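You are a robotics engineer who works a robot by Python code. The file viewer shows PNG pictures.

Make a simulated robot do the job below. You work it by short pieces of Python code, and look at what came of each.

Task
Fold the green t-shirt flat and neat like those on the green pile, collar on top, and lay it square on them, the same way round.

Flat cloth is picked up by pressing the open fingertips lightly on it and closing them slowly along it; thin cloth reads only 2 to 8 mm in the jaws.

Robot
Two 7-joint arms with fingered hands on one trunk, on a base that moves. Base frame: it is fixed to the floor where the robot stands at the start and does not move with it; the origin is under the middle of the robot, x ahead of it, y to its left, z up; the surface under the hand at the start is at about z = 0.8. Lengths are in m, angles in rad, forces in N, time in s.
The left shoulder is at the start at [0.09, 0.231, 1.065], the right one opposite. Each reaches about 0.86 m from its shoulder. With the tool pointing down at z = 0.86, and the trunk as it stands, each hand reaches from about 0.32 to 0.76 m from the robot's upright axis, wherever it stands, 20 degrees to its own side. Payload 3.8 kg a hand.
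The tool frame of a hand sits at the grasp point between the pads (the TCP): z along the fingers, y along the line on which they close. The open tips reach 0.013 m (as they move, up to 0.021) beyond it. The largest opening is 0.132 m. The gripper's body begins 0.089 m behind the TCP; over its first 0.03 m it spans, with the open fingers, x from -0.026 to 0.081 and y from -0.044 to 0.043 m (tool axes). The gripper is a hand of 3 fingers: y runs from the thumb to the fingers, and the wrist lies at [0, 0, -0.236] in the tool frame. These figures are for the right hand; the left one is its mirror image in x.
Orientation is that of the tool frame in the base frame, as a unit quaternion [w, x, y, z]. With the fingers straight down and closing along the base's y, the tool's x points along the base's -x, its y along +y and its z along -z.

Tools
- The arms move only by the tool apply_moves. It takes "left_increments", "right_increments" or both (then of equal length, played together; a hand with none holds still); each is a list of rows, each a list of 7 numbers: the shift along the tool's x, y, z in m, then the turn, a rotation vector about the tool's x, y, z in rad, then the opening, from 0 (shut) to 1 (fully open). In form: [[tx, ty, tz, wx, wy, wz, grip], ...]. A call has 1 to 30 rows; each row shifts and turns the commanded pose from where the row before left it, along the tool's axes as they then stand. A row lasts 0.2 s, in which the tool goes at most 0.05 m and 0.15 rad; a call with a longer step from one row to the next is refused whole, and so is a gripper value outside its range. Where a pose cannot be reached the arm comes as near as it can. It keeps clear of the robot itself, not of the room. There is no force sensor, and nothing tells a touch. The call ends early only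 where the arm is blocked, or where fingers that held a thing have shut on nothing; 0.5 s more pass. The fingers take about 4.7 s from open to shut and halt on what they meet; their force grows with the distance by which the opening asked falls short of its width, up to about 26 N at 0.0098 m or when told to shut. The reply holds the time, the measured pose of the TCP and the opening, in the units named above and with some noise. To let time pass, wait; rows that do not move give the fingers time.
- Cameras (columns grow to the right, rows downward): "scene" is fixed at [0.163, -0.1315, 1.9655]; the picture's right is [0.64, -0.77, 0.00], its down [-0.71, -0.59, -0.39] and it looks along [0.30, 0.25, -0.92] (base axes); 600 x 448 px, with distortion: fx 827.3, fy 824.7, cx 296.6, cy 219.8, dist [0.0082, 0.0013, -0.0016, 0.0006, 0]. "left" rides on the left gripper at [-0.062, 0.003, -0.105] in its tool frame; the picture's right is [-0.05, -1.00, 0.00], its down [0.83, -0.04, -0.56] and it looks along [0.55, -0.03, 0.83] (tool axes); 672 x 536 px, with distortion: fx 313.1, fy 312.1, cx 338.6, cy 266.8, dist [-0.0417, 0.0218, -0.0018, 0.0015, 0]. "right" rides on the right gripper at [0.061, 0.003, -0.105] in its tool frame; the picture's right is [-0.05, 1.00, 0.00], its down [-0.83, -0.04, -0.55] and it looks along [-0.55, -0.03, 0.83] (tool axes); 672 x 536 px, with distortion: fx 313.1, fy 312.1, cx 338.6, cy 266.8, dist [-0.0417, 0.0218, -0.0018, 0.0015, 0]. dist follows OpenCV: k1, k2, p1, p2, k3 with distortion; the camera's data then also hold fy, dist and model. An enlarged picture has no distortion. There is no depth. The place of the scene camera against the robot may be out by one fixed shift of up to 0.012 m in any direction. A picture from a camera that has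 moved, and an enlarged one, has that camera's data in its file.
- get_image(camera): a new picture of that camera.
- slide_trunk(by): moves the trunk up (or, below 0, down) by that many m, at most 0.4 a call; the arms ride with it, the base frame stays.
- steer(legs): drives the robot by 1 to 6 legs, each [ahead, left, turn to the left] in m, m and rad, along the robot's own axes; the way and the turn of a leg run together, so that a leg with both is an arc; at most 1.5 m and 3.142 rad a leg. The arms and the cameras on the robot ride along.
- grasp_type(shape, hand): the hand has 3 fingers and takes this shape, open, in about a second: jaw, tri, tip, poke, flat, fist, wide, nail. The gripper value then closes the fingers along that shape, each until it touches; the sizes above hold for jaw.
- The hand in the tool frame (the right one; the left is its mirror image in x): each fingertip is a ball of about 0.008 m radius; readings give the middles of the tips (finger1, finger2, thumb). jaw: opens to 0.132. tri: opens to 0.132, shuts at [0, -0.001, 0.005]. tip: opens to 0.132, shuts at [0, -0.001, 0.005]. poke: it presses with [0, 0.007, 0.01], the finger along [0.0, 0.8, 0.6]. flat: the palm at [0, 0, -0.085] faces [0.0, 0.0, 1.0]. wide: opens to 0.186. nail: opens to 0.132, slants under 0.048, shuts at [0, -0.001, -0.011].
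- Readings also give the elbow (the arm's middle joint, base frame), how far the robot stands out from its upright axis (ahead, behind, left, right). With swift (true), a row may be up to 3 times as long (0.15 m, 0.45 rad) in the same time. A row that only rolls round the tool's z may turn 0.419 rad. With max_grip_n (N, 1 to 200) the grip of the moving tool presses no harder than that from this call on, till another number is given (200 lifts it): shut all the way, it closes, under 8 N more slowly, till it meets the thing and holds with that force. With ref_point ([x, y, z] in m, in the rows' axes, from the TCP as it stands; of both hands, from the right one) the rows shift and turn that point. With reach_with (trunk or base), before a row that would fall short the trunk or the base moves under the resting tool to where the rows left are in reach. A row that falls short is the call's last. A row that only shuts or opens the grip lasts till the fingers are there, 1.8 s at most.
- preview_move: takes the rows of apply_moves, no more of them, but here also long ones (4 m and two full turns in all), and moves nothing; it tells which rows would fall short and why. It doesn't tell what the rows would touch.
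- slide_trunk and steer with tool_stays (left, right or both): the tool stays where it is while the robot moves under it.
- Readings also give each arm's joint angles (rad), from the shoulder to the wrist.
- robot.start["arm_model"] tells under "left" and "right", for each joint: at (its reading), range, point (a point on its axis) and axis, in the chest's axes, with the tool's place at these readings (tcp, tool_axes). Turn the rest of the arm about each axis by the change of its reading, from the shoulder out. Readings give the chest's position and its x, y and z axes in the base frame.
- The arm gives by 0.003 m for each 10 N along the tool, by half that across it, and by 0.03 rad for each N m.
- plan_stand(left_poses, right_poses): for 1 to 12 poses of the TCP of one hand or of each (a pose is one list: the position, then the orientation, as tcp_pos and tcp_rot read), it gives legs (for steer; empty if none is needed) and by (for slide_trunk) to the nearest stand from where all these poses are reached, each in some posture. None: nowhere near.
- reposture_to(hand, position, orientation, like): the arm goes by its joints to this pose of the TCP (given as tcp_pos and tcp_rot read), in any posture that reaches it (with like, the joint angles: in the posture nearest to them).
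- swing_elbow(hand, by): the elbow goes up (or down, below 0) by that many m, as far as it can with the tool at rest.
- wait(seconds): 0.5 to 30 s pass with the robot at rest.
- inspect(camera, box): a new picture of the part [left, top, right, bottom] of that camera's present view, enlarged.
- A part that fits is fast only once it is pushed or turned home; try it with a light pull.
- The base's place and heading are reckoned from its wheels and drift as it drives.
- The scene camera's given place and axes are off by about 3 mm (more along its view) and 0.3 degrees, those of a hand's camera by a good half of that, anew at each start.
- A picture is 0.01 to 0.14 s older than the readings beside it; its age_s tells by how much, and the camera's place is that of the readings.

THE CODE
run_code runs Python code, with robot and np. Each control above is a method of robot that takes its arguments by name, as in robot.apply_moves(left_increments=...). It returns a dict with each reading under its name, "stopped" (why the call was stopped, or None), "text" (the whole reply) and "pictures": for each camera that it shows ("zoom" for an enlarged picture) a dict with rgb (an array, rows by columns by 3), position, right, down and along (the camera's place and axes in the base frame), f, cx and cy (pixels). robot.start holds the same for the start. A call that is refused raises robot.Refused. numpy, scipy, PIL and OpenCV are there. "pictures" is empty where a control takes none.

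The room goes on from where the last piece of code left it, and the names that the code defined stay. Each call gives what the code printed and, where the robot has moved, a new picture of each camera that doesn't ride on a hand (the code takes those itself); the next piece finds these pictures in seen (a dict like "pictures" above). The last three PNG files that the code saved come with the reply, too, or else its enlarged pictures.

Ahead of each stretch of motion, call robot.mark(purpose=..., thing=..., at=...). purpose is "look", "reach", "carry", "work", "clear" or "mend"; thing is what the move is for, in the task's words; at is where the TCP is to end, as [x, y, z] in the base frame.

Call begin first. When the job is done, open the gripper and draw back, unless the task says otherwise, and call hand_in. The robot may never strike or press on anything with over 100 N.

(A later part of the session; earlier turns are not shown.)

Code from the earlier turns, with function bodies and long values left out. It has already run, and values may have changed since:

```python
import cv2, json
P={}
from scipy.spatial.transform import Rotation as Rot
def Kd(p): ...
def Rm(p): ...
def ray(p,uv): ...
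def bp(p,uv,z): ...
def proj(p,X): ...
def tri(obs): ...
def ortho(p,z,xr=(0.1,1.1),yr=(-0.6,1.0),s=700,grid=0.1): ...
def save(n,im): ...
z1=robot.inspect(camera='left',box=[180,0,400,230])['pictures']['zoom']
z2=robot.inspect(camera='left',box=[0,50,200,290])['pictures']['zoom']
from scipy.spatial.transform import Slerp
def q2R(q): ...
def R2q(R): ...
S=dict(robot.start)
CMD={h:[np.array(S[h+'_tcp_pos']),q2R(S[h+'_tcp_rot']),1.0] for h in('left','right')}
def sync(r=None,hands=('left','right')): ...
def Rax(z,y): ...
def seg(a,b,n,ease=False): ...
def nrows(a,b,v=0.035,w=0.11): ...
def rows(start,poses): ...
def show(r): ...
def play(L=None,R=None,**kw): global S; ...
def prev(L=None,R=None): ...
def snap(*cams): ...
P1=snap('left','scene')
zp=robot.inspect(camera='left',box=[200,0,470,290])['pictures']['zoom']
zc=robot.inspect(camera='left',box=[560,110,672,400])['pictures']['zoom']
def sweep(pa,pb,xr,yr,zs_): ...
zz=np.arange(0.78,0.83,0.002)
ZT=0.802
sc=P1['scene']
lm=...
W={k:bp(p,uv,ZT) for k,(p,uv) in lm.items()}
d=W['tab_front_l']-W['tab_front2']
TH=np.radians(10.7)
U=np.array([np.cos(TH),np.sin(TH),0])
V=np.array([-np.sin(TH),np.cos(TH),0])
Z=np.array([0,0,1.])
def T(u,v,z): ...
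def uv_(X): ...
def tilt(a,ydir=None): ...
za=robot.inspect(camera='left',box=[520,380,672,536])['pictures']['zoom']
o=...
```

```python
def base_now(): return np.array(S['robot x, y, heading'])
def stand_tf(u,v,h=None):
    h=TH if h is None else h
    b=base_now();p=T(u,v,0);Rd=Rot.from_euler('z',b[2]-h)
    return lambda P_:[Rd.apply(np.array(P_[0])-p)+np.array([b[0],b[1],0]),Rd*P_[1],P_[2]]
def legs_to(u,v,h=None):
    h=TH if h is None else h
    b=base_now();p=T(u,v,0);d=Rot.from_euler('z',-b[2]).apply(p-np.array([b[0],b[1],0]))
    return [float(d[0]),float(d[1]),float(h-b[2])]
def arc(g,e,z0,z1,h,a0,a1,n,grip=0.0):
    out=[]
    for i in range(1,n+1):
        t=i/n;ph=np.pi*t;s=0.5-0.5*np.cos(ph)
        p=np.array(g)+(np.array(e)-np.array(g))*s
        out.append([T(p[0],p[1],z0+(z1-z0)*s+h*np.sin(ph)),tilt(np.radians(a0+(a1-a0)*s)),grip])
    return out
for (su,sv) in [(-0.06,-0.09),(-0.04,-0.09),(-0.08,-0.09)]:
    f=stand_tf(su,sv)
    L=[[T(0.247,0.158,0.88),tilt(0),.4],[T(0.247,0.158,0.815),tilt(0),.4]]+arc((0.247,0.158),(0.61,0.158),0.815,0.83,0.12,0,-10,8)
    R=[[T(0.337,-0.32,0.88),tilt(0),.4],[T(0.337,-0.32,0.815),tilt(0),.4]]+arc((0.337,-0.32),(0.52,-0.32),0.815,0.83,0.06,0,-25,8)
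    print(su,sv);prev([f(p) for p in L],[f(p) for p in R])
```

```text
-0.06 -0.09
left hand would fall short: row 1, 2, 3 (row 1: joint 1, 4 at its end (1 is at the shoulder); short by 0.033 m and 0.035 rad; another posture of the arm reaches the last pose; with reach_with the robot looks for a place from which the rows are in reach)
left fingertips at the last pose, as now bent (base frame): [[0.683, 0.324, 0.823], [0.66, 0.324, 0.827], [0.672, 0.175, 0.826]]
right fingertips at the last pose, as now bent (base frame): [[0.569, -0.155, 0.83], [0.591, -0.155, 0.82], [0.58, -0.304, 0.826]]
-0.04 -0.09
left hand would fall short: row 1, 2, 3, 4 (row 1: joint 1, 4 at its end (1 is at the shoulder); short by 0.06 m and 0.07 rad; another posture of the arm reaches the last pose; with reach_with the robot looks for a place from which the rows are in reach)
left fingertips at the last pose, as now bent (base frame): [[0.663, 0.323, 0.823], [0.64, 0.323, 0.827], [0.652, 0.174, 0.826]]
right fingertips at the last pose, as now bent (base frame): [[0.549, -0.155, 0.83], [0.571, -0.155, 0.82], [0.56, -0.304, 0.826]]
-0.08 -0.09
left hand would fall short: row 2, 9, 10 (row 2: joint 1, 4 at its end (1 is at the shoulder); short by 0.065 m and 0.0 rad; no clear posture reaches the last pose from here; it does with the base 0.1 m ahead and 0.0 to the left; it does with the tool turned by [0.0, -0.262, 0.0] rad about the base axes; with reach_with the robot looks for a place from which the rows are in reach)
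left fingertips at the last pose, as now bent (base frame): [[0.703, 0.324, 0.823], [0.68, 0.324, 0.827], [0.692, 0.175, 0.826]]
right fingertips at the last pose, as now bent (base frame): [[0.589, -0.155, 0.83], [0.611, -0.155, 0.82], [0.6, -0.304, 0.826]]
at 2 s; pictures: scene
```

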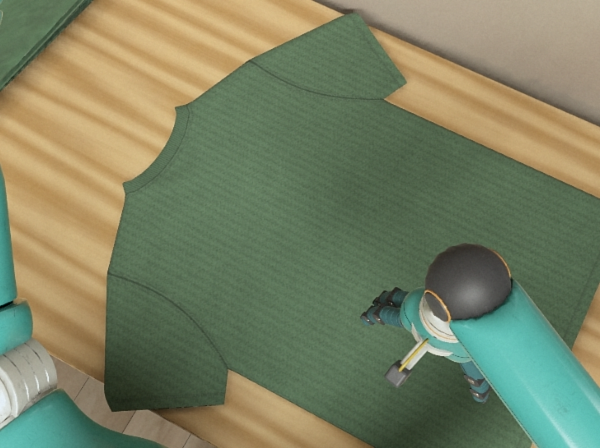

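```python
from scipy.optimize import least_squares
AM=robot.start['arm_model']
def fk(h,q,full=False):
    m=AM[h];R=np.eye(3);t=np.zeros(3);pts=[]
    for i in range(7):
        a=np.array(m['axis'][i]);p=np.array(m['point'][i]);pts.append(R@p+t)
        Ri=Rot.from_rotvec(a/np.linalg.norm(a)*(q[i]-m['at'][i])).as_matrix()
        t=R@(p-Ri@p)+t;R=R@Ri
    A=np.array(m['tool_axes']).T
    out=(R@np.array(m['tcp'])+t,R@A)
    return out+(pts,) if full else out
def chest(r=None):
    r=r or S; return np.array(r['chest position']),np.array(r['chest axes']).T
cp,cR=chest()
for h in('left','right'):
    p,R,pts=fk(h,S[h+'_joint angles'],True);print(cR@p+cp,S[h+'_tcp_pos'],np.round(cR@R,3),q2R(S[h+'_tcp_rot']).as_matrix().round(3));print(np.round([cR@x+cp for x in pts],3))
def ik(h,pose,q0,ch=None,wm=0.02):
    cp,cR=ch or chest();rg=np.array(AM[h]['range']);mid=rg.mean(1);half=(rg[:,1]-rg[:,0])/2
    pt=cR.T@(np.array(pose[0])-cp);Rt=cR.T@pose[1].as_matrix()
    def f(q):
        p,R=fk(h,q);return np.r_[(p-pt)*30,Rot.from_matrix(Rt.T@R).as_rotvec()*10,wm*((q-mid)/half)**4,0.01*(q-q0)]
    s=least_squares(f,np.clip(q0,rg[:,0]+1e-3,rg[:,1]-1e-3),bounds=(rg[:,0],rg[:,1]),max_nfev=60)
    q=s.x;return q,np.linalg.norm(s.fun[:3])/30,np.min(np.minimum(q-rg[:,0],rg[:,1]-q))
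def chk(h,poses,q0=None,ch=None,v=True):
    q=np.array(S[h+'_joint angles'] if q0 is None else q0);w=[]
    for P_ in poses:
        q,e,m=ik(h,P_,q,ch);w.append((e,m))
        if v:print(h,np.round(q,2),round(e,4),round(m,2))
    w=np.array(w);return round(w[:,0].max(),4),round(w[:,1].min(),2),q
for (su,sv) in [(-0.06,-0.09),(-0.04,-0.2)]:
    f=stand_tf(su,sv)
    L=[[T(0.247,0.158,0.88),tilt(0),.4],[T(0.247,0.158,0.815),tilt(0),.4]]+arc((0.247,0.158),(0.61,0.158),0.815,0.83,0.12,0,0,5)
    R=[[T(0.337,-0.32,0.88),tilt(0),.4],[T(0.337,-0.32,0.815),tilt(0),.4]]+arc((0.337,-0.32),(0.52,-0.32),0.815,0.83,0.06,0,-25,4)
    print(su,sv);chk('left',[f(p) for p in L]);chk('right',[f(p) for p in R])
```

```text
[0.54986548 0.62047149 1.14048533] [0.5497, 0.6202, 1.1399] [[-1.     0.001  0.   ]
 [ 0.001  0.868  0.497]
 [ 0.     0.497 -0.868]] [[-1.     0.002 -0.001]
 [ 0.001  0.868  0.497]
 [ 0.002  0.497 -0.868]]
[[0.065 0.174 1.037]
 [0.091 0.232 1.065]
 [0.142 0.299 1.112]
 [0.286 0.437 1.221]
 [0.365 0.477 1.267]
 [0.55  0.503 1.346]
 [0.55  0.53  1.298]]
[ 0.42618191 -0.09856016  1.04575118] [0.4262, -0.0988, 1.046] [[-1.    -0.004 -0.004]
 [-0.004  1.     0.006]
 [ 0.004  0.006 -1.   ]] [[-1.    -0.002 -0.004]
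 [-0.002  1.     0.006]
 [ 0.004  0.006 -1.   ]]
[[ 0.065 -0.174  1.037]
 [ 0.092 -0.232  1.063]
 [ 0.159 -0.283  1.111]
 [ 0.328 -0.377  1.23 ]
 [ 0.376 -0.294  1.258]
 [ 0.427 -0.1    1.282]
 [ 0.427 -0.1    1.227]]
-0.06 -0.09
left [ 2.97  1.69 -2.34  2.51 -1.26  1.29 -0.39] 0.014 0.0
left [ 2.88  1.52 -2.57  2.51 -1.47  1.   -0.32] 0.0176 0.0
left [ 2.47  1.71 -1.77  2.48 -1.28  1.4  -0.37] 0.0 0.04
left [ 2.35  1.56 -1.56  2.1  -1.21  1.55 -0.54] 0.0 0.41
left [ 2.31  1.32 -1.59  1.63 -1.24  1.57 -0.78] 0.0 0.43
left [ 2.23  1.07 -1.64  1.17 -1.26  1.53 -1.02] 0.0 0.48
left [ 2.1   0.93 -1.64  0.95 -1.28  1.44 -1.12] 0.0 0.57
right [ 2.2   1.55 -1.51  2.29  1.83 -1.44 -0.37] 0.0 0.22
right [ 2.02  1.51 -1.53  2.31  1.65 -1.34 -0.33] 0.0 0.2
right [ 2.1   1.47 -1.48  2.15  1.83 -1.46 -0.45] 0.0 0.37
right [ 2.18  1.28 -1.56  1.71  1.99 -1.6  -0.7 ] 0.0 0.4
right [ 2.2   1.02 -1.7   1.18  2.1  -1.73 -0.98] 0.0 0.28
right [ 2.12  0.84 -1.75  0.87  2.13 -1.77 -1.14] 0.0 0.24
-0.04 -0.2
left [ 2.97  2.31 -2.22  2.51 -1.41  1.78 -0.75] 0.003 0.0
left [ 2.97  2.36 -2.49  2.51 -1.65  1.65 -0.79] 0.0055 0.0
left [ 2.39  2.12 -1.74  2.44 -1.32  1.54 -0.79] 0.0 0.08
left [ 2.24  1.86 -1.5   2.09 -1.24  1.62 -0.85] 0.0 0.39
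left [ 2.24  1.56 -1.55  1.64 -1.27  1.62 -1.01] 0.0 0.39
left [ 2.18  1.29 -1.61  1.21 -1.28  1.55 -1.2 ] 0.0 0.46
left [ 2.05  1.14 -1.62  1.01 -1.29  1.44 -1.29] 0.0 0.57
right [ 2.27  1.2  -1.48  2.28  1.84 -1.41 -0.02] 0.0 0.23
right [ 2.12  1.15 -1.54  2.3   1.64 -1.34  0.03] 0.0 0.21
right [ 2.18  1.16 -1.48  2.15  1.83 -1.43 -0.13] 0.0 0.37
right [ 2.21  1.05 -1.52  1.74  2.01 -1.56 -0.44] 0.0 0.45
right [ 2.21  0.84 -1.62  1.23  2.13 -1.69 -0.74] 0.0 0.31
right [ 2.14  0.7  -1.68  0.95  2.15 -1.73 -0.91] 0.0 0.27
at 2 s; pictures: none, as the robot has not moved
```

```python
for hd in (0,TH):
 for su in (-0.04,-0.06,-0.08):
  for sv in (-0.05,0.0,0.05,0.1):
    f=stand_tf(su,sv,hd)
    L=[[T(0.247,0.158,0.86),tilt(0),.4],[T(0.247,0.158,0.815),tilt(0),.4]]+arc((0.247,0.158),(0.61,0.158),0.815,0.83,0.12,0,0,3)
    R=[[T(0.337,-0.32,0.86),tilt(0),.4],[T(0.337,-0.32,0.815),tilt(0),.4]]+arc((0.337,-0.32),(0.52,-0.32),0.815,0.83,0.06,0,-15,2)
    a=chk('left',[f(p) for p in L],q0=robot.start['left_joint angles'],v=False);b=chk('right',[f(p) for p in R],v=False)
    print(round(hd,2),su,sv,a[:2],round(a[2][3],2),b[:2],round(b[2][3],2))
```

```text
0 -0.04 -0.05 (np.float64(0.0589), np.float64(0.0)) 1.38 (np.float64(0.0), np.float64(0.3)) 0.99
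0 -0.04 0.0 (np.float64(0.0532), np.float64(0.0)) 1.36 (np.float64(0.0), np.float64(0.32)) 0.95
0 -0.04 0.05 (np.float64(0.0382), np.float64(0.0)) 1.32 (np.float64(0.0), np.float64(0.33)) 0.88
0 -0.04 0.1 (np.float64(0.0178), np.float64(0.0)) 1.24 (np.float64(0.0), np.float64(0.3)) 0.75
0 -0.06 -0.05 (np.float64(0.0455), np.float64(0.0)) 1.26 (np.float64(0.0), np.float64(0.32)) 0.8
0 -0.06 0.0 (np.float64(0.0405), np.float64(0.0)) 1.24 (np.float64(0.0), np.float64(0.31)) 0.75
0 -0.06 0.05 (np.float64(0.0268), np.float64(0.0)) 1.19 (np.float64(0.0), np.float64(0.29)) 0.65
0 -0.06 0.1 (np.float64(0.0079), np.float64(0.0)) 1.11 (np.float64(0.0), np.float64(0.24)) 0.43
0 -0.08 -0.05 (np.float64(0.0321), np.float64(0.0)) 1.12 (np.float64(0.0), np.float64(0.26)) 0.52
0 -0.08 0.0 (np.float64(0.0277), np.float64(0.0)) 1.1 (np.float64(0.0), np.float64(0.24)) 0.44
0 -0.08 0.05 (np.float64(0.0152), np.float64(0.0)) 1.05 (np.float64(0.0021), np.float64(0.16)) 0.19
0 -0.08 0.1 (np.float64(0.0001), np.float64(0.0)) 0.96 (np.float64(0.0099), np.float64(0.16)) 0.19
0.19 -0.04 -0.05 (np.float64(0.0304), np.float64(0.0)) 1.11 (np.float64(0.0), np.float64(0.13)) 1.3
0.19 -0.04 0.0 (np.float64(0.0223), np.float64(0.0)) 1.08 (np.float64(0.0), np.float64(0.17)) 1.26
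0.19 -0.04 0.05 (np.float64(0.0081), np.float64(0.0)) 1.01 (np.float64(0.0), np.float64(0.24)) 1.2
0.19 -0.04 0.1 (np.float64(0.0), np.float64(0.04)) 0.9 (np.float64(0.0), np.float64(0.33)) 1.1
0.19 -0.06 -0.05 (np.float64(0.0172), np.float64(0.0)) 0.95 (np.float64(0.0), np.float64(0.21)) 1.17
0.19 -0.06 0.0 (np.float64(0.0097), np.float64(0.0)) 0.91 (np.float64(0.0), np.float64(0.24)) 1.13
0.19 -0.06 0.05 (np.float64(0.0), np.float64(0.0)) 0.83 (np.float64(0.0), np.float64(0.31)) 1.06
0.19 -0.06 0.1 (np.float64(0.0), np.float64(0.1)) 0.69 (np.float64(0.0), np.float64(0.33)) 0.95
0.19 -0.08 -0.05 (np.float64(0.0039), np.float64(0.0)) 0.75 (np.float64(0.0), np.float64(0.28)) 1.02
0.19 -0.08 0.0 (np.float64(0.0001), np.float64(0.0)) 0.7 (np.float64(0.0), np.float64(0.32)) 0.98
0.19 -0.08 0.05 (np.float64(0.0), np.float64(0.06)) 0.59 (np.float64(0.0), np.float64(0.33)) 0.9
0.19 -0.08 0.1 (np.float64(0.0001), np.float64(0.16)) 0.23 (np.float64(0.0), np.float64(0.3)) 0.76
at 2 s; pictures: none, as the robot has not moved
```

```python
robot.mark(purpose='reach',thing='green t-shirt, near sleeve and hem corner',at=T(0.247,0.158,0.82).tolist())
S=robot.slide_trunk(by=0.1);sync();print(S['text'])
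for su in (-0.02,-0.04,-0.06):
  for sv in (-0.08,0.0,0.06):
    f=stand_tf(su,sv)
    L=[[T(0.247,0.158,0.86),tilt(0),.4],[T(0.247,0.158,0.815),tilt(0),.4]]+arc((0.247,0.158),(0.61,0.158),0.815,0.83,0.12,0,0,3)
    R=[[T(0.337,-0.32,0.86),tilt(0),.4],[T(0.337,-0.32,0.815),tilt(0),.4]]+arc((0.337,-0.32),(0.52,-0.32),0.815,0.83,0.06,0,-15,2)
    a=chk('left',[f(p) for p in L],q0=robot.start['left_joint angles'],v=False);b=chk('right',[f(p) for p in R],v=False)
    print(su,sv,a[:2],round(a[2][3],2),b[:2],round(b[2][3],2))
```

```text
clock: 4.4
left_tcp_pos: [0.5444, 0.6197, 1.2479]
left_tcp_rot: [0.007, -0.001, 0.966, 0.258]
left_opening: 0.1319
left_shape: jaw
left_fingertips: [[-0.011, 0.0744, 0.0048], [0.0118, 0.0748, 0.0054], [0.0003, -0.0749, 0.0036]]
left_joint angles: [2.246, 1.04, -1.775, 0.206, -1.792, 1.758, -2.108]
left_elbow: [0.305, 0.3739, 1.3199]
right_tcp_pos: [0.4268, -0.0983, 1.1441]
right_tcp_rot: [-0.003, -0.002, 1.0, 0.003]
right_opening: 0.1319
right_shape: jaw
right_fingertips: [[0.0122, 0.0737, 0.0044], [-0.0121, 0.0736, 0.0048], [0.0006, -0.0752, 0.0036]]
right_joint angles: [1.922, 0.897, -0.894, 1.717, 1.887, -1.984, -0.218]
right_elbow: [0.3429, -0.356, 1.2511]
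trunk travel left (down, up): [-0.448, 0.034]
robot x, y, heading: [0.0021, 0.0018, -0.001]
stands out: [0.63, 0.28, 0.7, 0.43]
chest position: [0.0098, 0.0005, 1.1535]
chest axes: [[0.9639, -0.0001, -0.2664], [0.0, 1.0, -0.0004], [0.2664, 0.0003, 0.9639]]
-0.02 -0.08 (np.float64(0.0116), np.float64(0.0)) 0.88 (np.float64(0.0), np.float64(0.23)) 1.11
-0.02 0.0 (np.float64(0.0024), np.float64(0.0)) 0.83 (np.float64(0.0), np.float64(0.27)) 1.06
-0.02 0.06 (np.float64(0.0), np.float64(0.05)) 0.71 (np.float64(0.0), np.float64(0.35)) 0.97
-0.04 -0.08 (np.float64(0.0001), np.float64(0.0)) 0.66 (np.float64(0.0), np.float64(0.3)) 0.95
-0.04 0.0 (np.float64(0.0), np.float64(0.03)) 0.59 (np.float64(0.0), np.float64(0.34)) 0.9
-0.04 0.06 (np.float64(0.0), np.float64(0.11)) 0.34 (np.float64(0.0), np.float64(0.42)) 0.78
-0.06 -0.08 (np.float64(0.0019), np.float64(0.05)) 0.19 (np.float64(0.0), np.float64(0.38)) 0.76
-0.06 0.0 (np.float64(0.005), np.float64(0.09)) 0.19 (np.float64(0.0), np.float64(0.42)) 0.69
-0.06 0.06 (np.float64(0.0118), np.float64(0.16)) 0.19 (np.float64(0.0), np.float64(0.4)) 0.51
at 4 s; pictures: scene
```

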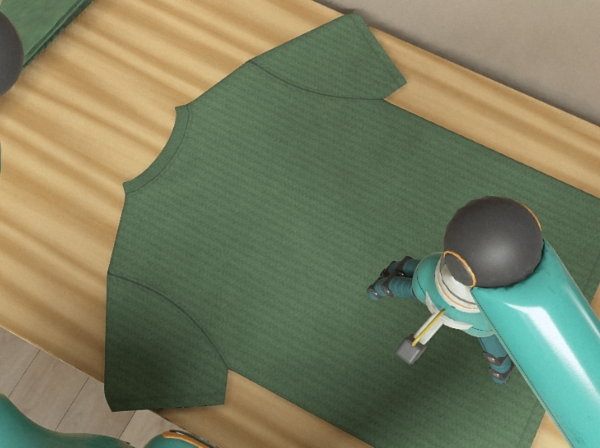

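```python
def nearfold(a_end=5):
    L=[[T(0.247,0.158,0.86),tilt(0),.4],[T(0.247,0.158,0.815),tilt(0),.4]]+arc((0.247,0.158),(0.61,0.158),0.815,0.83,0.12,0,a_end,8)
    R=[[T(0.337,-0.32,0.86),tilt(0),.4],[T(0.337,-0.32,0.815),tilt(0),.4]]+arc((0.337,-0.32),(0.52,-0.32),0.815,0.83,0.06,0,-15,8)
    return L,R
for su,sv in [(-0.04,0.02),(-0.05,0.02),(-0.03,0.04)]:
    f=stand_tf(su,sv);L,R=nearfold()
    print(su,sv);prev([f(p) for p in L],[f(p) for p in R])
```

```text
-0.04 0.02
every row is in reach
left fingertips at the last pose, as now bent (base frame): [[0.668, 0.215, 0.828], [0.644, 0.215, 0.826], [0.656, 0.066, 0.828]]
right fingertips at the last pose, as now bent (base frame): [[0.549, -0.265, 0.83], [0.572, -0.265, 0.824], [0.56, -0.414, 0.828]]
-0.05 0.02
every row is in reach
left fingertips at the last pose, as now bent (base frame): [[0.678, 0.215, 0.828], [0.654, 0.215, 0.826], [0.666, 0.066, 0.828]]
right fingertips at the last pose, as now bent (base frame): [[0.559, -0.265, 0.83], [0.582, -0.265, 0.824], [0.57, -0.414, 0.828]]
-0.03 0.04
every row is in reach
left fingertips at the last pose, as now bent (base frame): [[0.658, 0.195, 0.828], [0.634, 0.195, 0.826], [0.646, 0.046, 0.828]]
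right fingertips at the last pose, as now bent (base frame): [[0.539, -0.285, 0.83], [0.562, -0.285, 0.824], [0.55, -0.434, 0.828]]
at 4 s; pictures: scene
```

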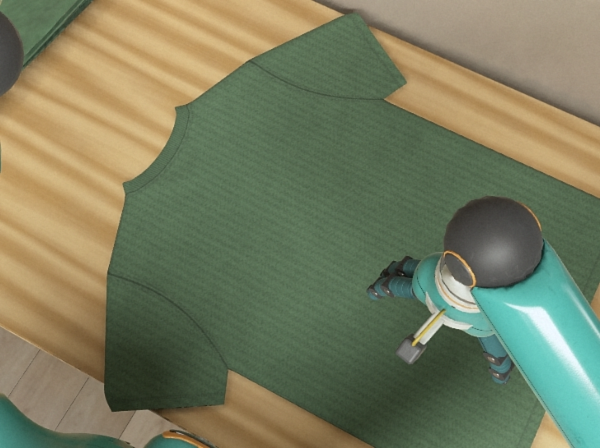

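```python
robot.mark(purpose='reach',thing='green t-shirt, near sleeve and hem corner',at=T(0.247,0.158,0.82).tolist())
S=robot.steer(legs=[legs_to(-0.045,0.02)]);sync();show(S);print(S['robot x, y, heading'],S['chest position'])
OP=0.132
hl=[T(0.247,0.158,0.885),tilt(0),0.05/OP];hr=[T(0.339,-0.315,0.885),tilt(0),0.05/OP]
n=16
L=seg(CMD['left'],hl,n,True);R=seg(CMD['right'],hr,n,True)
r=prev(L,R)
```

```text
t 6.1 stopped None
left [0.3754, 0.7111, 1.25] err [0. 0. 0.] [0. 0. 0.] open 0.1319 q [2.251, 1.044, -1.775, 0.208, -1.794, 1.759, -2.108] elb [0.1829, 0.4278, 1.321]
right [0.3878, -0.0163, 1.1454] err [0. 0. 0.] [0. 0. 0.] open 0.1319 q [1.927, 0.899, -0.894, 1.717, 1.89, -1.986, -0.216] elb [0.351, -0.284, 1.2519]
[-0.05, 0.0069, 0.183] [-0.0398, 0.0065, 1.1531]
every row is in reach
left fingertips at the last pose, as now bent (base frame): [[0.212, 0.276, 0.88], [0.188, 0.271, 0.88], [0.228, 0.127, 0.881]]
right fingertips at the last pose, as now bent (base frame): [[0.366, -0.176, 0.88], [0.389, -0.172, 0.88], [0.405, -0.32, 0.881]]
at 6 s; pictures: scene
```

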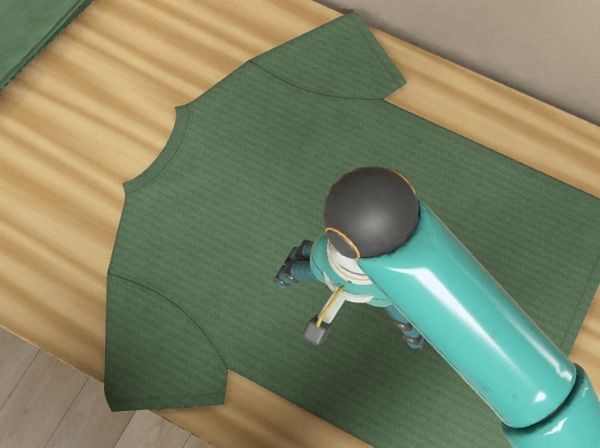

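```python
P2=snap('right','left')
r=play(L,R)
print(r['left_fingertips'],r['right_fingertips'],r['chest position'])
P3=snap('left','right','scene')
save('l.png',P3['left']['rgb']);save('r.png',P3['right']['rgb']);save('r2.png',P2['right']['rgb'])
```

```text
Traceback (most recent call last):
  File "code16", line 3, in <module>
    r=play(L,R)
  File "code4", line 42, in play
    r=robot.apply_moves(**a,**kw);S=r
Refused: row 7 steps farther than a row can; nothing moved
at 6 s; pictures: scene
```

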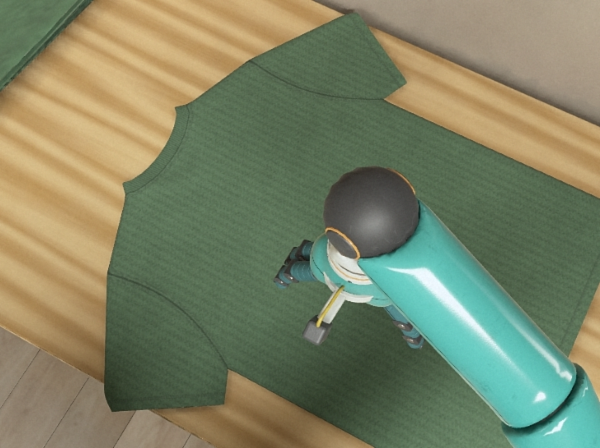

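```python
n=19
L=seg(CMD['left'],hl,n,True);R=seg(CMD['right'],hr,n,True)
r=play(L,R)
print(r['left_fingertips'],r['right_fingertips'],r['chest position'])
P3=snap('left','right','scene')
save('l.png',P3['left']['rgb']);save('r.png',P3['right']['rgb']);save('r2.png',P2['right']['rgb'])
```

```text
t 10.5 stopped None
left [0.2133, 0.2011, 0.885] err [-0.0001 -0.      0.    ] [ 0.    -0.002  0.001] open 0.0469 q [1.922, 1.127, -1.749, 2.477, -1.669, 1.168, 0.176] elb [0.18, 0.473, 1.2409]
right [0.3916, -0.2467, 0.8849] err [ 0.     -0.0001 -0.0001] [-0.002 -0.004  0.003] open 0.0473 q [1.389, 1.592, -1.278, 2.143, 1.58, -1.293, -0.689] elb [0.2261, -0.4841, 1.202]
[[-0.0119, 0.0305, 0.0048], [0.0115, 0.032, 0.0048], [0.0, -0.0327, 0.0037]] [[0.0124, 0.0315, 0.0046], [-0.0116, 0.0306, 0.0054], [-0.0001, -0.0321, 0.0043]] [-0.0404, 0.0068, 1.1532]
at 11 s; pictures: scene, l.png, r.png, r2.png
```

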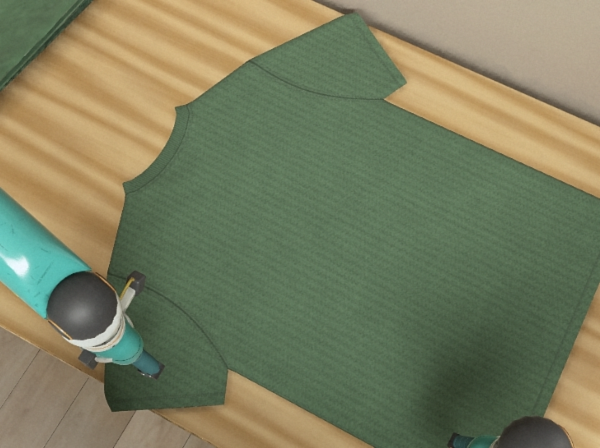

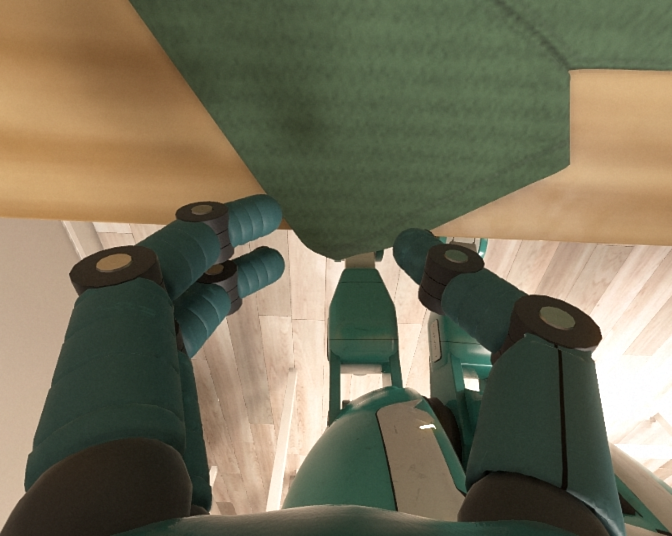

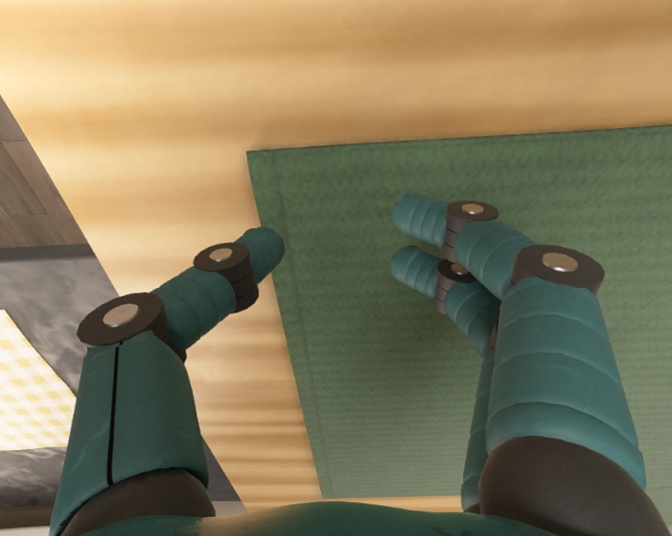

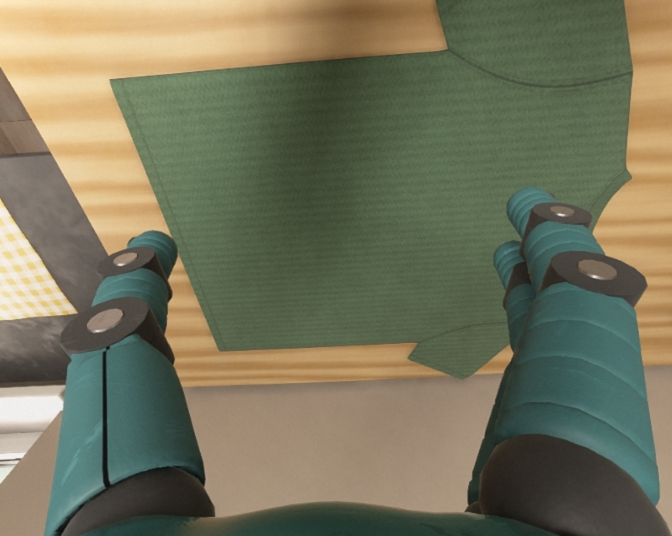

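```python
for nm,o in {'hem_near P2/P3':[(P2['right'],(109.5,79.5)),(P3['right'],(246.5,151.5))],
 'hem_near P/P3':[(P['right'],(133,95)),(P3['right'],(246.5,151.5))],
 'hem_far':[(P2['right'],(219,351)),(P3['right'],(322,498))],
 'pit L/R':[(P2['right'],(447,50)),(P3['left'],(570,69))],
 'pit L/sc':[(sc,(228,369)),(P3['left'],(570,69))],
 }.items():
    X,e=tri(o);print(nm,uv_(X),e)
for nm,(p,uv) in {'hem':(P3['right'],(246.5,151.5)),'pit':(P3['left'],(570,69)),'slbot':(P3['left'],(569,164)),'sltop':(P3['left'],(288,222)),'slhem':(P3['left'],(440,232)),'edge':(P3['left'],(100,219)),'side':(P3['right'],(660,125)),'hemline':(P3['right'],(322,498))}.items(): print(nm,uv_(bp(p,uv,0.802)))
def orthoT(p,z,ur=(0.15,1.0),vr=(-0.5,0.55),s=900,grid=0.05,marks=()):
    Wd=int((vr[1]-vr[0])*s);H=int((ur[1]-ur[0])*s)
    cc,rr=np.meshgrid(np.arange(Wd),np.arange(H))
    X=((ur[1]-rr/s)[...,None]*U+(vr[1]-cc/s)[...,None]*V+z*Z).reshape(-1,3)
    uv=proj(p,X).reshape(H,Wd,2).astype(np.float32)
    im=cv2.remap(p['rgb'],uv[...,0],uv[...,1],cv2.INTER_CUBIC)
    if grid:
        ov=im.copy()
        xs=np.arange(np.ceil(ur[0]/grid-1e-6)*grid,ur[1],grid);ys=np.arange(np.ceil(vr[0]/grid-1e-6)*grid,vr[1],grid)
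        for x in xs: r=int(round((ur[1]-x)*s));cv2.line(ov,(0,r),(Wd,r),(255,255,255),1)
        for y in ys: c=int(round((vr[1]-y)*s));cv2.line(ov,(c,0),(c,H),(255,255,255),1)
        im=cv2.addWeighted(im,0.82,ov,0.18,0)
        for x in xs: r=int(round((ur[1]-x)*s));cv2.putText(im,f'{x:.2f}',(2,r-2),0,0.38,(255,40,40),1)
        for y in ys: c=int(round((vr[1]-y)*s));cv2.putText(im,f'{y:.2f}',(c-14,12),0,0.38,(255,40,40),1)
    for (a,b) in marks: cv2.circle(im,(int(round((vr[1]-b)*s)),int(round((ur[1]-a)*s))),4,(255,255,0),1)
    return im
def tips(h,r=None):
    r=r or S;return [uv_(np.array(r[h+'_tcp_pos'])+q2R(r[h+'_tcp_rot']).apply(t)) for t in r[h+'_fingertips']]
print(tips('left'),tips('right'))
save('a.png',np.hstack([orthoT(P3['left'],0.802,(0.15,0.4),(0.0,0.3),1600,marks=[t[:2] for t in tips('left')]),orthoT(P3['right'],0.802,(0.25,0.5),(-0.45,-0.15),1600,marks=[t[:2] for t in tips('right')])]))
```

```text
hem_near P2/P3 [ 0.3177 -0.3664  0.8051] [array([-0.3,  0.8]), array([ 0.8, -1.7])]
hem_near P/P3 [ 0.3192 -0.368   0.7984] [array([-0.5,  1.2]), array([ 1.3, -1.7])]
hem_far [ 0.8097 -0.3642  0.8047] [array([-1. ,  0.6]), array([ 1.2, -1.2])]
pit L/R [0.3116 0.0456 0.8078] [array([-0. , -0.2]), array([ 0.2, -0.6])]
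pit L/sc [0.3127 0.0501 0.8157] [array([-0.7,  0.8]), array([ 2.2, -3.5])]
hem [ 0.3193 -0.368   0.802 ]
pit [0.3115 0.0419 0.802 ]
slbot [0.2643 0.0201 0.802 ]
sltop [0.2174 0.1897 0.802 ]
slhem [0.2151 0.0876 0.802 ]
edge [0.2137 0.3158 0.802 ]
side [ 0.3178 -0.1341  0.802 ]
hemline [ 0.8219 -0.3671  0.802 ]
[array([0.2589, 0.1885, 0.8802]), array([0.2355, 0.19  , 0.8802]), array([0.2469, 0.1253, 0.8813])] [array([ 0.3267, -0.2836,  0.8803]), array([ 0.3507, -0.2845,  0.8796]), array([ 0.339 , -0.3472,  0.8805])]
at 11 s; pictures: a.png
```

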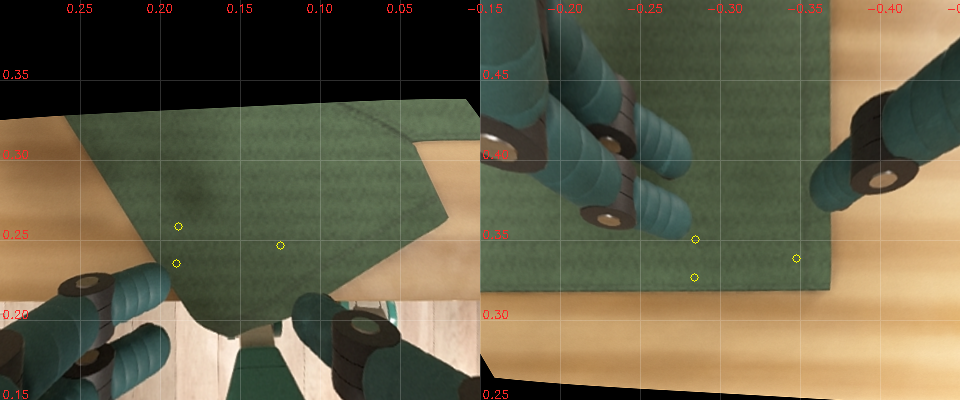

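```python
g=0.053/OP
gl=(0.248,0.150);gr=(0.340,-0.319)
L=seg(CMD['left'],[T(*gl,0.818),tilt(0),g],6,True);R=seg(CMD['right'],[T(*gr,0.818),tilt(0),g],6,True)
r=play(L,R);print(r['left_fingertips'],r['right_fingertips'])
L=seg(CMD['left'],[T(*gl,0.814),tilt(0),g],1);R=seg(CMD['right'],[T(*gr,0.814),tilt(0),g],1)
r=play(L,R);print(r['left_fingertips'],r['right_fingertips'])
P4=snap('left','right')
save('a.png',np.hstack([P4['left']['rgb'],P4['right']['rgb']]))
```

```text
t 12.2 stopped None
left [0.216, 0.1939, 0.8177] err [ 0.0002  0.0005 -0.0003] [ 0.002 -0.002  0.001] open 0.0524 q [1.778, 1.011, -1.829, 2.398, -1.888, 1.121, 0.253] elb [0.2049, 0.46, 1.191]
right [0.393, -0.2496, 0.8182] err [-0.0003  0.0007  0.0002] [-0.002 -0.004  0.003] open 0.052 q [1.274, 1.511, -1.33, 2.086, 1.44, -1.182, -0.672] elb [0.2381, -0.4791, 1.1699]
[[-0.0119, 0.0333, 0.0055], [0.0121, 0.0337, 0.0049], [-0.0002, -0.035, 0.0038]] [[0.0121, 0.0341, 0.0058], [-0.012, 0.0337, 0.0057], [-0.0004, -0.0357, 0.0036]]
t 12.9 stopped None
left [0.2159, 0.1937, 0.8164] err [0.0001 0.0003 0.0024] [ 0.    -0.004  0.001] open 0.0525 q [1.775, 1.005, -1.831, 2.393, -1.894, 1.122, 0.253] elb [0.2049, 0.4589, 1.1899]
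right [0.3929, -0.2493, 0.8166] err [-0.0004  0.001   0.0026] [-0.006 -0.005  0.003] open 0.0532 q [1.269, 1.51, -1.33, 2.08, 1.44, -1.175, -0.674] elb [0.2381, -0.4791, 1.1689]
[[-0.0119, 0.0333, 0.0055], [0.0121, 0.0337, 0.0049], [-0.0002, -0.035, 0.0038]] [[0.0116, 0.0346, 0.0039], [-0.0121, 0.0332, 0.0042], [-0.0004, -0.0357, 0.0036]]
at 13 s; pictures: scene, a.png
```

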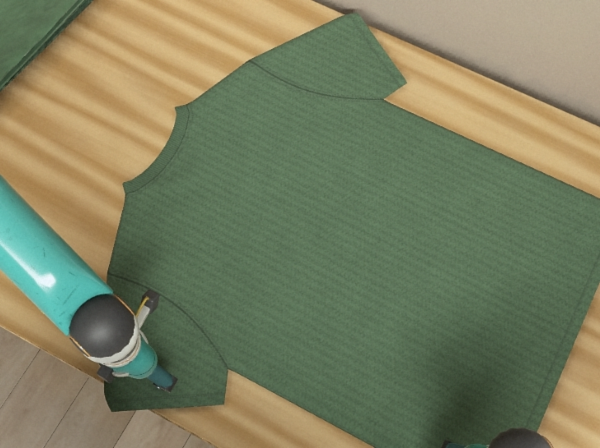

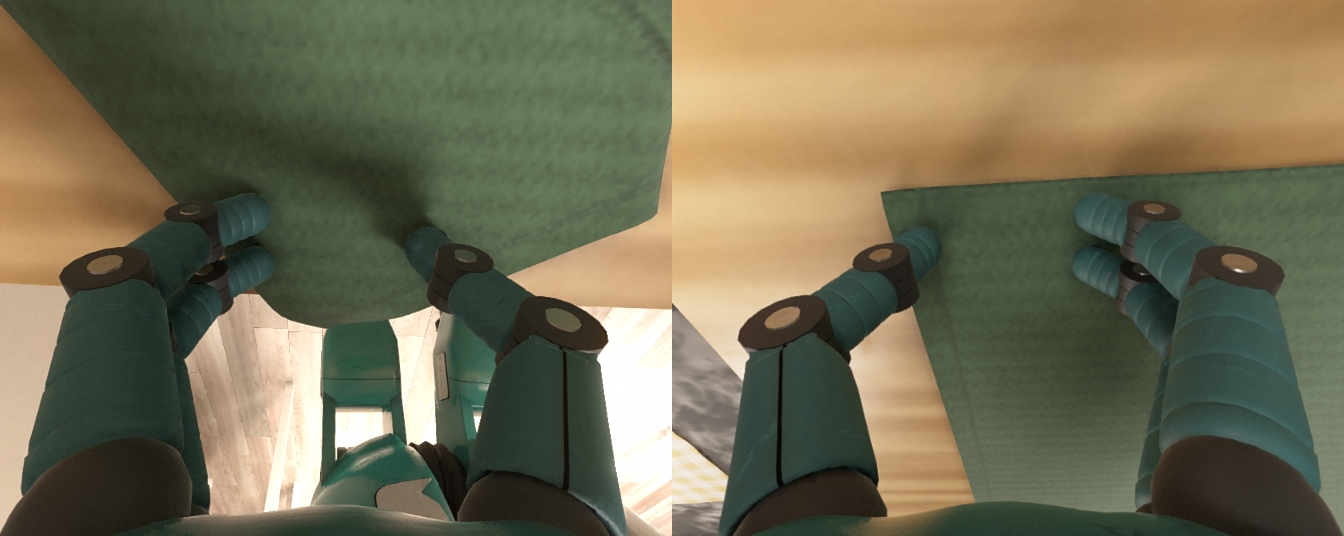

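```python
gl2=(0.248,0.148);gr2=(0.340,-0.303)
L=seg(CMD['left'],[T(*gl2,0.8145),tilt(0),0],14);R=seg(CMD['right'],[T(*gr2,0.8145),tilt(0),0],14)
L+=[L[-1]]*2;R+=[R[-1]]*2
r=play(L,R);print(r['left_fingertips'],r['right_fingertips'])
P4=snap('left','right')
save('a.png',np.hstack([P4['left']['rgb'],P4['right']['rgb']]))
```

```text
t 16.5 stopped None
left [0.2161, 0.1924, 0.8146] err [-0.0001  0.0009  0.0001] [ 0.002 -0.002  0.001] open 0.0071 q [1.772, 1.002, -1.829, 2.391, -1.897, 1.122, 0.258] elb [0.206, 0.4582, 1.188]
right [0.3905, -0.2351, 0.8154] err [ 0.0002 -0.0005  0.0009] [-0.002 -0.004  0.003] open 0.006 q [1.304, 1.478, -1.36, 2.098, 1.421, -1.183, -0.62] elb [0.2469, -0.4721, 1.1668]
[[-0.0121, 0.008, 0.0029], [0.0123, 0.006, 0.0022], [-0.0001, -0.0037, 0.0004]] [[0.0122, 0.0052, 0.0031], [-0.0117, 0.0073, 0.0033], [-0.0002, -0.0047, -0.0007]]
at 17 s; pictures: scene, a.png
```

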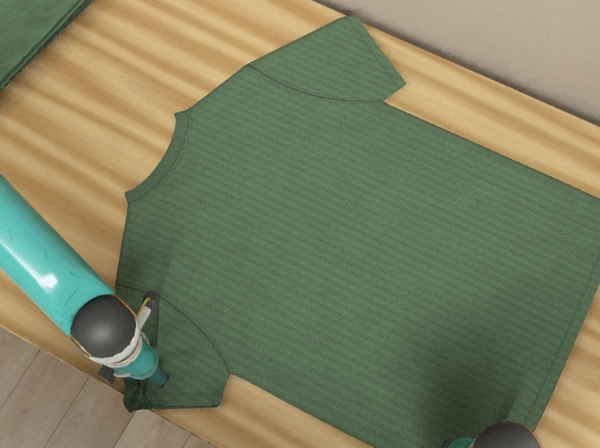

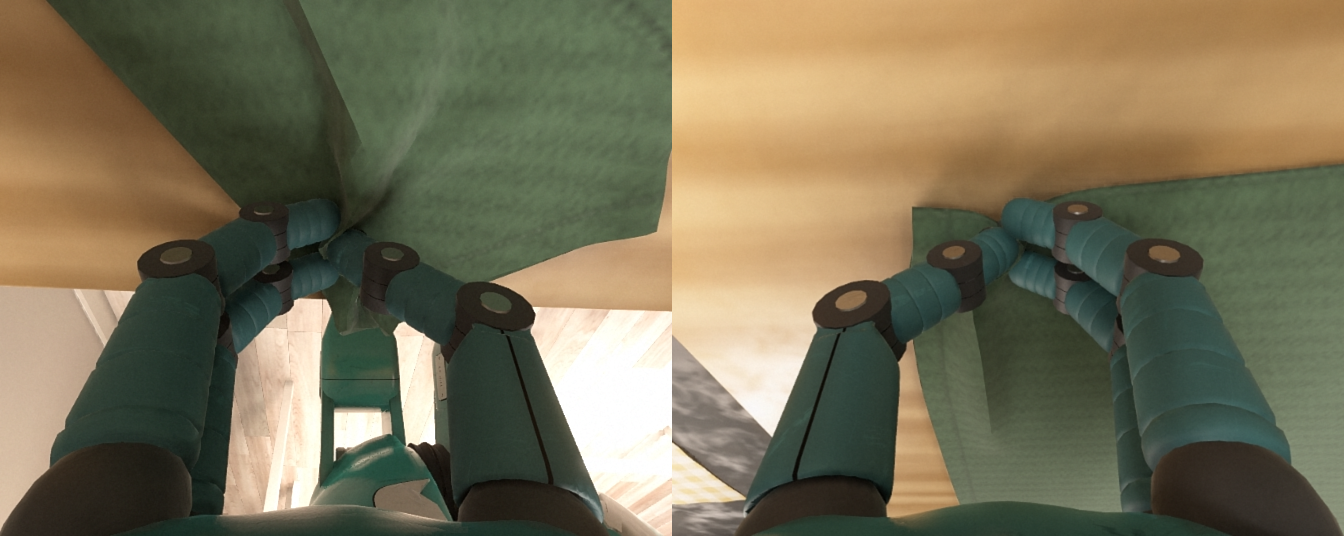

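```python
eL=(0.595,0.150);eR=(0.508,-0.306)
robot.mark(purpose='work',thing='green t-shirt, fold the near side over',at=T(*eL,0.83).tolist())
N=22
AL=arc(gl2,eL,0.8145,0.835,0.125,0,5,N);AR=arc(gr2,eR,0.8145,0.828,0.062,0,-15,N)
r=play(AL[:6],AR[:6])
P4=snap('left','right')
save('a.png',np.hstack([P4['left']['rgb'],P4['right']['rgb']]))
```

```text
t 18.3 stopped None
left [0.2748, 0.2044, 0.9128] err [-0.0002  0.0015  0.0003] [-0.003  0.007  0.001] open 0.007 q [1.972, 1.124, -1.693, 2.278, -1.506, 1.21, -0.037] elb [0.1809, 0.4681, 1.253]
right [0.4183, -0.2299, 0.8641] err [-0.0006 -0.0002  0.0004] [-0.002 -0.001  0.   ] open 0.0049 q [1.403, 1.454, -1.299, 1.988, 1.588, -1.332, -0.723] elb [0.2589, -0.461, 1.179]
at 19 s; pictures: scene, a.png
```

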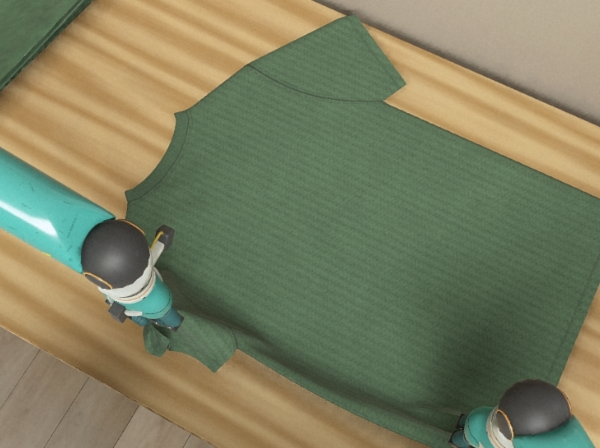

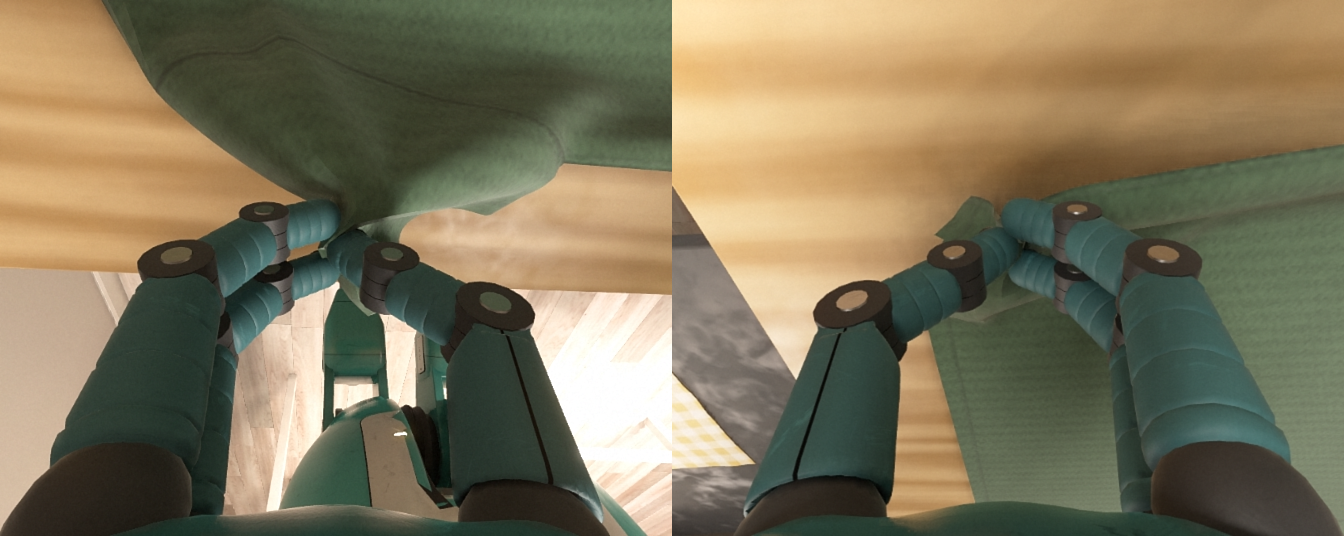

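```python
AL2=arc(gl2,eL,0.8145,0.835,0.16,0,5,N);AR2=arc(gr2,eR,0.8145,0.828,0.08,0,-15,N)
def blend(A,B,i0,k):
    return [[A[i][0]+(B[i][0]-A[i][0])*min(1,max(0,(i-i0+1)/k)),B[i][1],B[i][2]] for i in range(len(A))]
AL=blend(AL,AL2,6,4);AR=blend(AR,AR2,6,4)
r=play(AL[6:17],AR[6:17])
P4=snap('left','right','scene')
save('a.png',np.hstack([P4['left']['rgb'],P4['right']['rgb']]))
save('b.png',orthoT(P4['scene'],0.803))
```

```text
t 21.7 stopped None
left [0.5153, 0.2507, 0.9369] err [ 0.0001  0.0009 -0.0004] [-0.003  0.002  0.002] open 0.007 q [1.929, 0.813, -1.635, 1.26, -1.344, 1.321, -0.747] elb [0.244, 0.395, 1.2242]
right [0.5351, -0.2097, 0.8787] err [-0.0007  0.0001 -0.    ] [ 0.003 -0.002 -0.   ] open 0.0049 q [1.564, 1.052, -1.33, 1.203, 1.728, -1.618, -1.098] elb [0.3379, -0.358, 1.154]
at 22 s; pictures: scene, a.png, b.png
```

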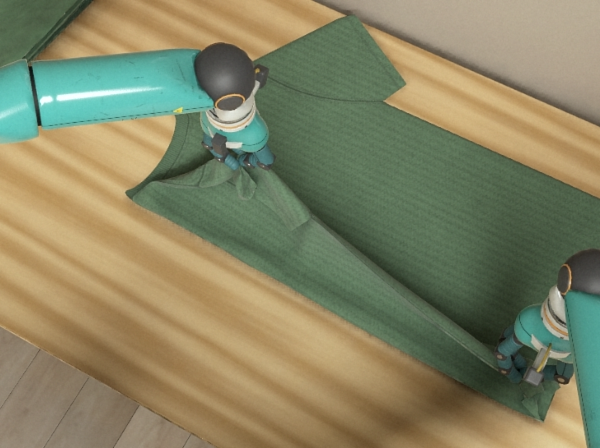

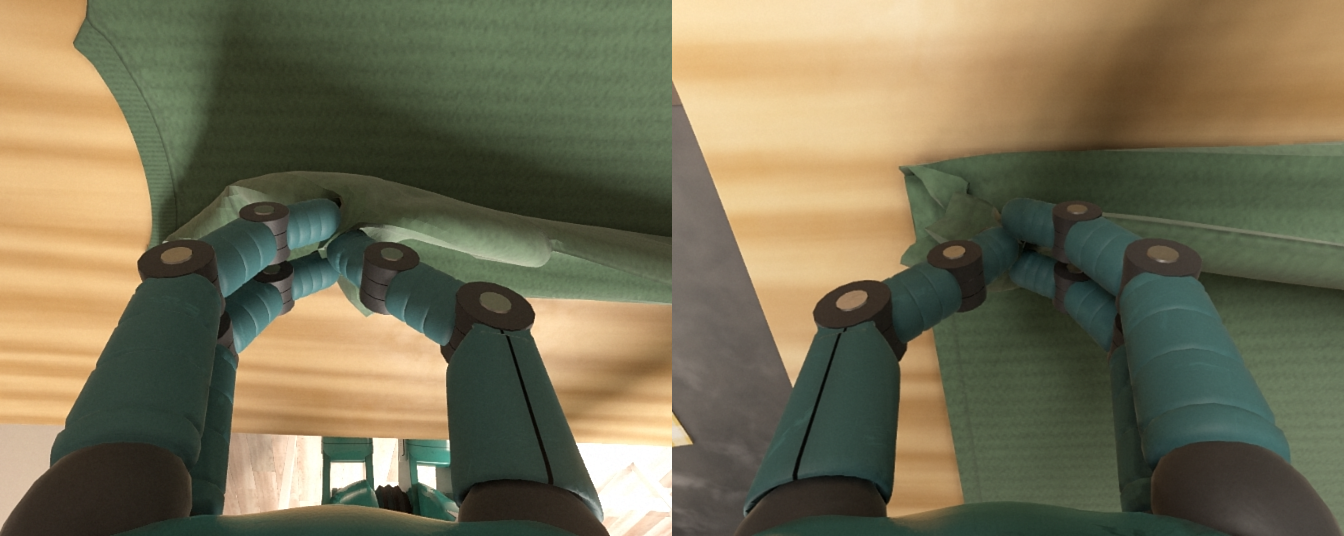

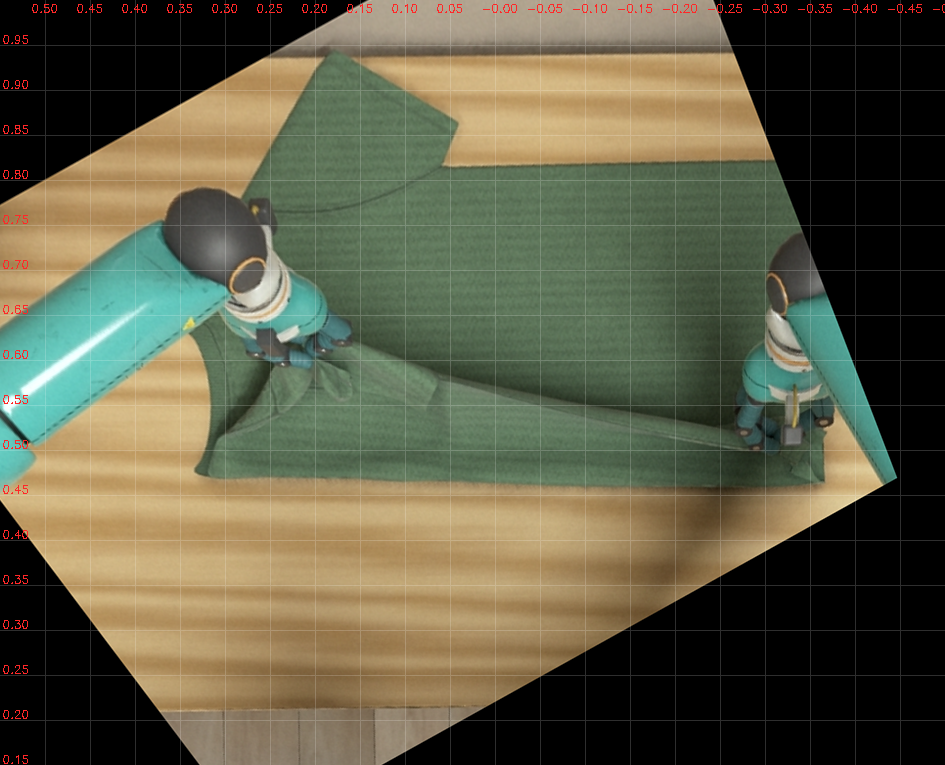

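```python
print(uv_(CMD['left'][0]),uv_(CMD['right'][0]))
def curve(start,pts,n,Rend=None,gend=None,ease=True):
    # smooth path (Bezier) from start through control points pts
    C=[np.array(start[0])]+[np.array(p) for p in pts]
    sl=Slerp([0,1],Rot.concatenate([start[1],Rend if Rend is not None else start[1]]));out=[]
    ts=np.linspace(0,1,400);B=[]
    for t in ts:
        c=list(C)
        while len(c)>1:c=[c[i]*(1-t)+c[i+1]*t for i in range(len(c)-1)]
        B.append(c[0])
    B=np.array(B);d=np.r_[0,np.cumsum(np.linalg.norm(np.diff(B,axis=0),axis=1))]+ts*1e-9;d/=d[-1]
    g1=start[2] if gend is None else gend
    for i in range(1,n+1):
        t=i/n
        if ease:t=0.5*t+0.5*(0.5-0.5*np.cos(np.pi*t))
        out.append([np.array([np.interp(t,d,B[:,k]) for k in range(3)]),sl(t),start[2]+(g1-start[2])*t])
    return out
L=curve(CMD['left'],[T(0.57,0.153,0.89),T(0.572,0.155,0.835)],8,tilt(np.radians(0)))
R=curve(CMD['right'],[T(0.503,-0.306,0.86),T(0.504,-0.308,0.828)],8,tilt(np.radians(-15)))
r=play(L,R)
P4=snap('left','right','scene')
save('a.png',np.hstack([P4['left']['rgb'],P4['right']['rgb']]))
save('b.png',orthoT(P4['scene'],0.806))
```

```text
[0.5526 0.1498 0.9373] [ 0.4875 -0.3056  0.8787]
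t 24.5 stopped None
left [0.5325, 0.259, 0.8342] err [-0.0008  0.0005 -0.0008] [ 0.004 -0.002 -0.001] open 0.007 q [1.751, 0.641, -1.641, 0.955, -1.344, 1.264, -0.916] elb [0.264, 0.3631, 1.153]
right [0.5525, -0.2092, 0.8283] err [ 0.0001 -0.0001  0.0003] [-0.002 -0.002  0.001] open 0.0049 q [1.511, 0.915, -1.339, 0.965, 1.696, -1.59, -1.22] elb [0.349, -0.3241, 1.1218]
at 25 s; pictures: scene, a.png, b.png
```

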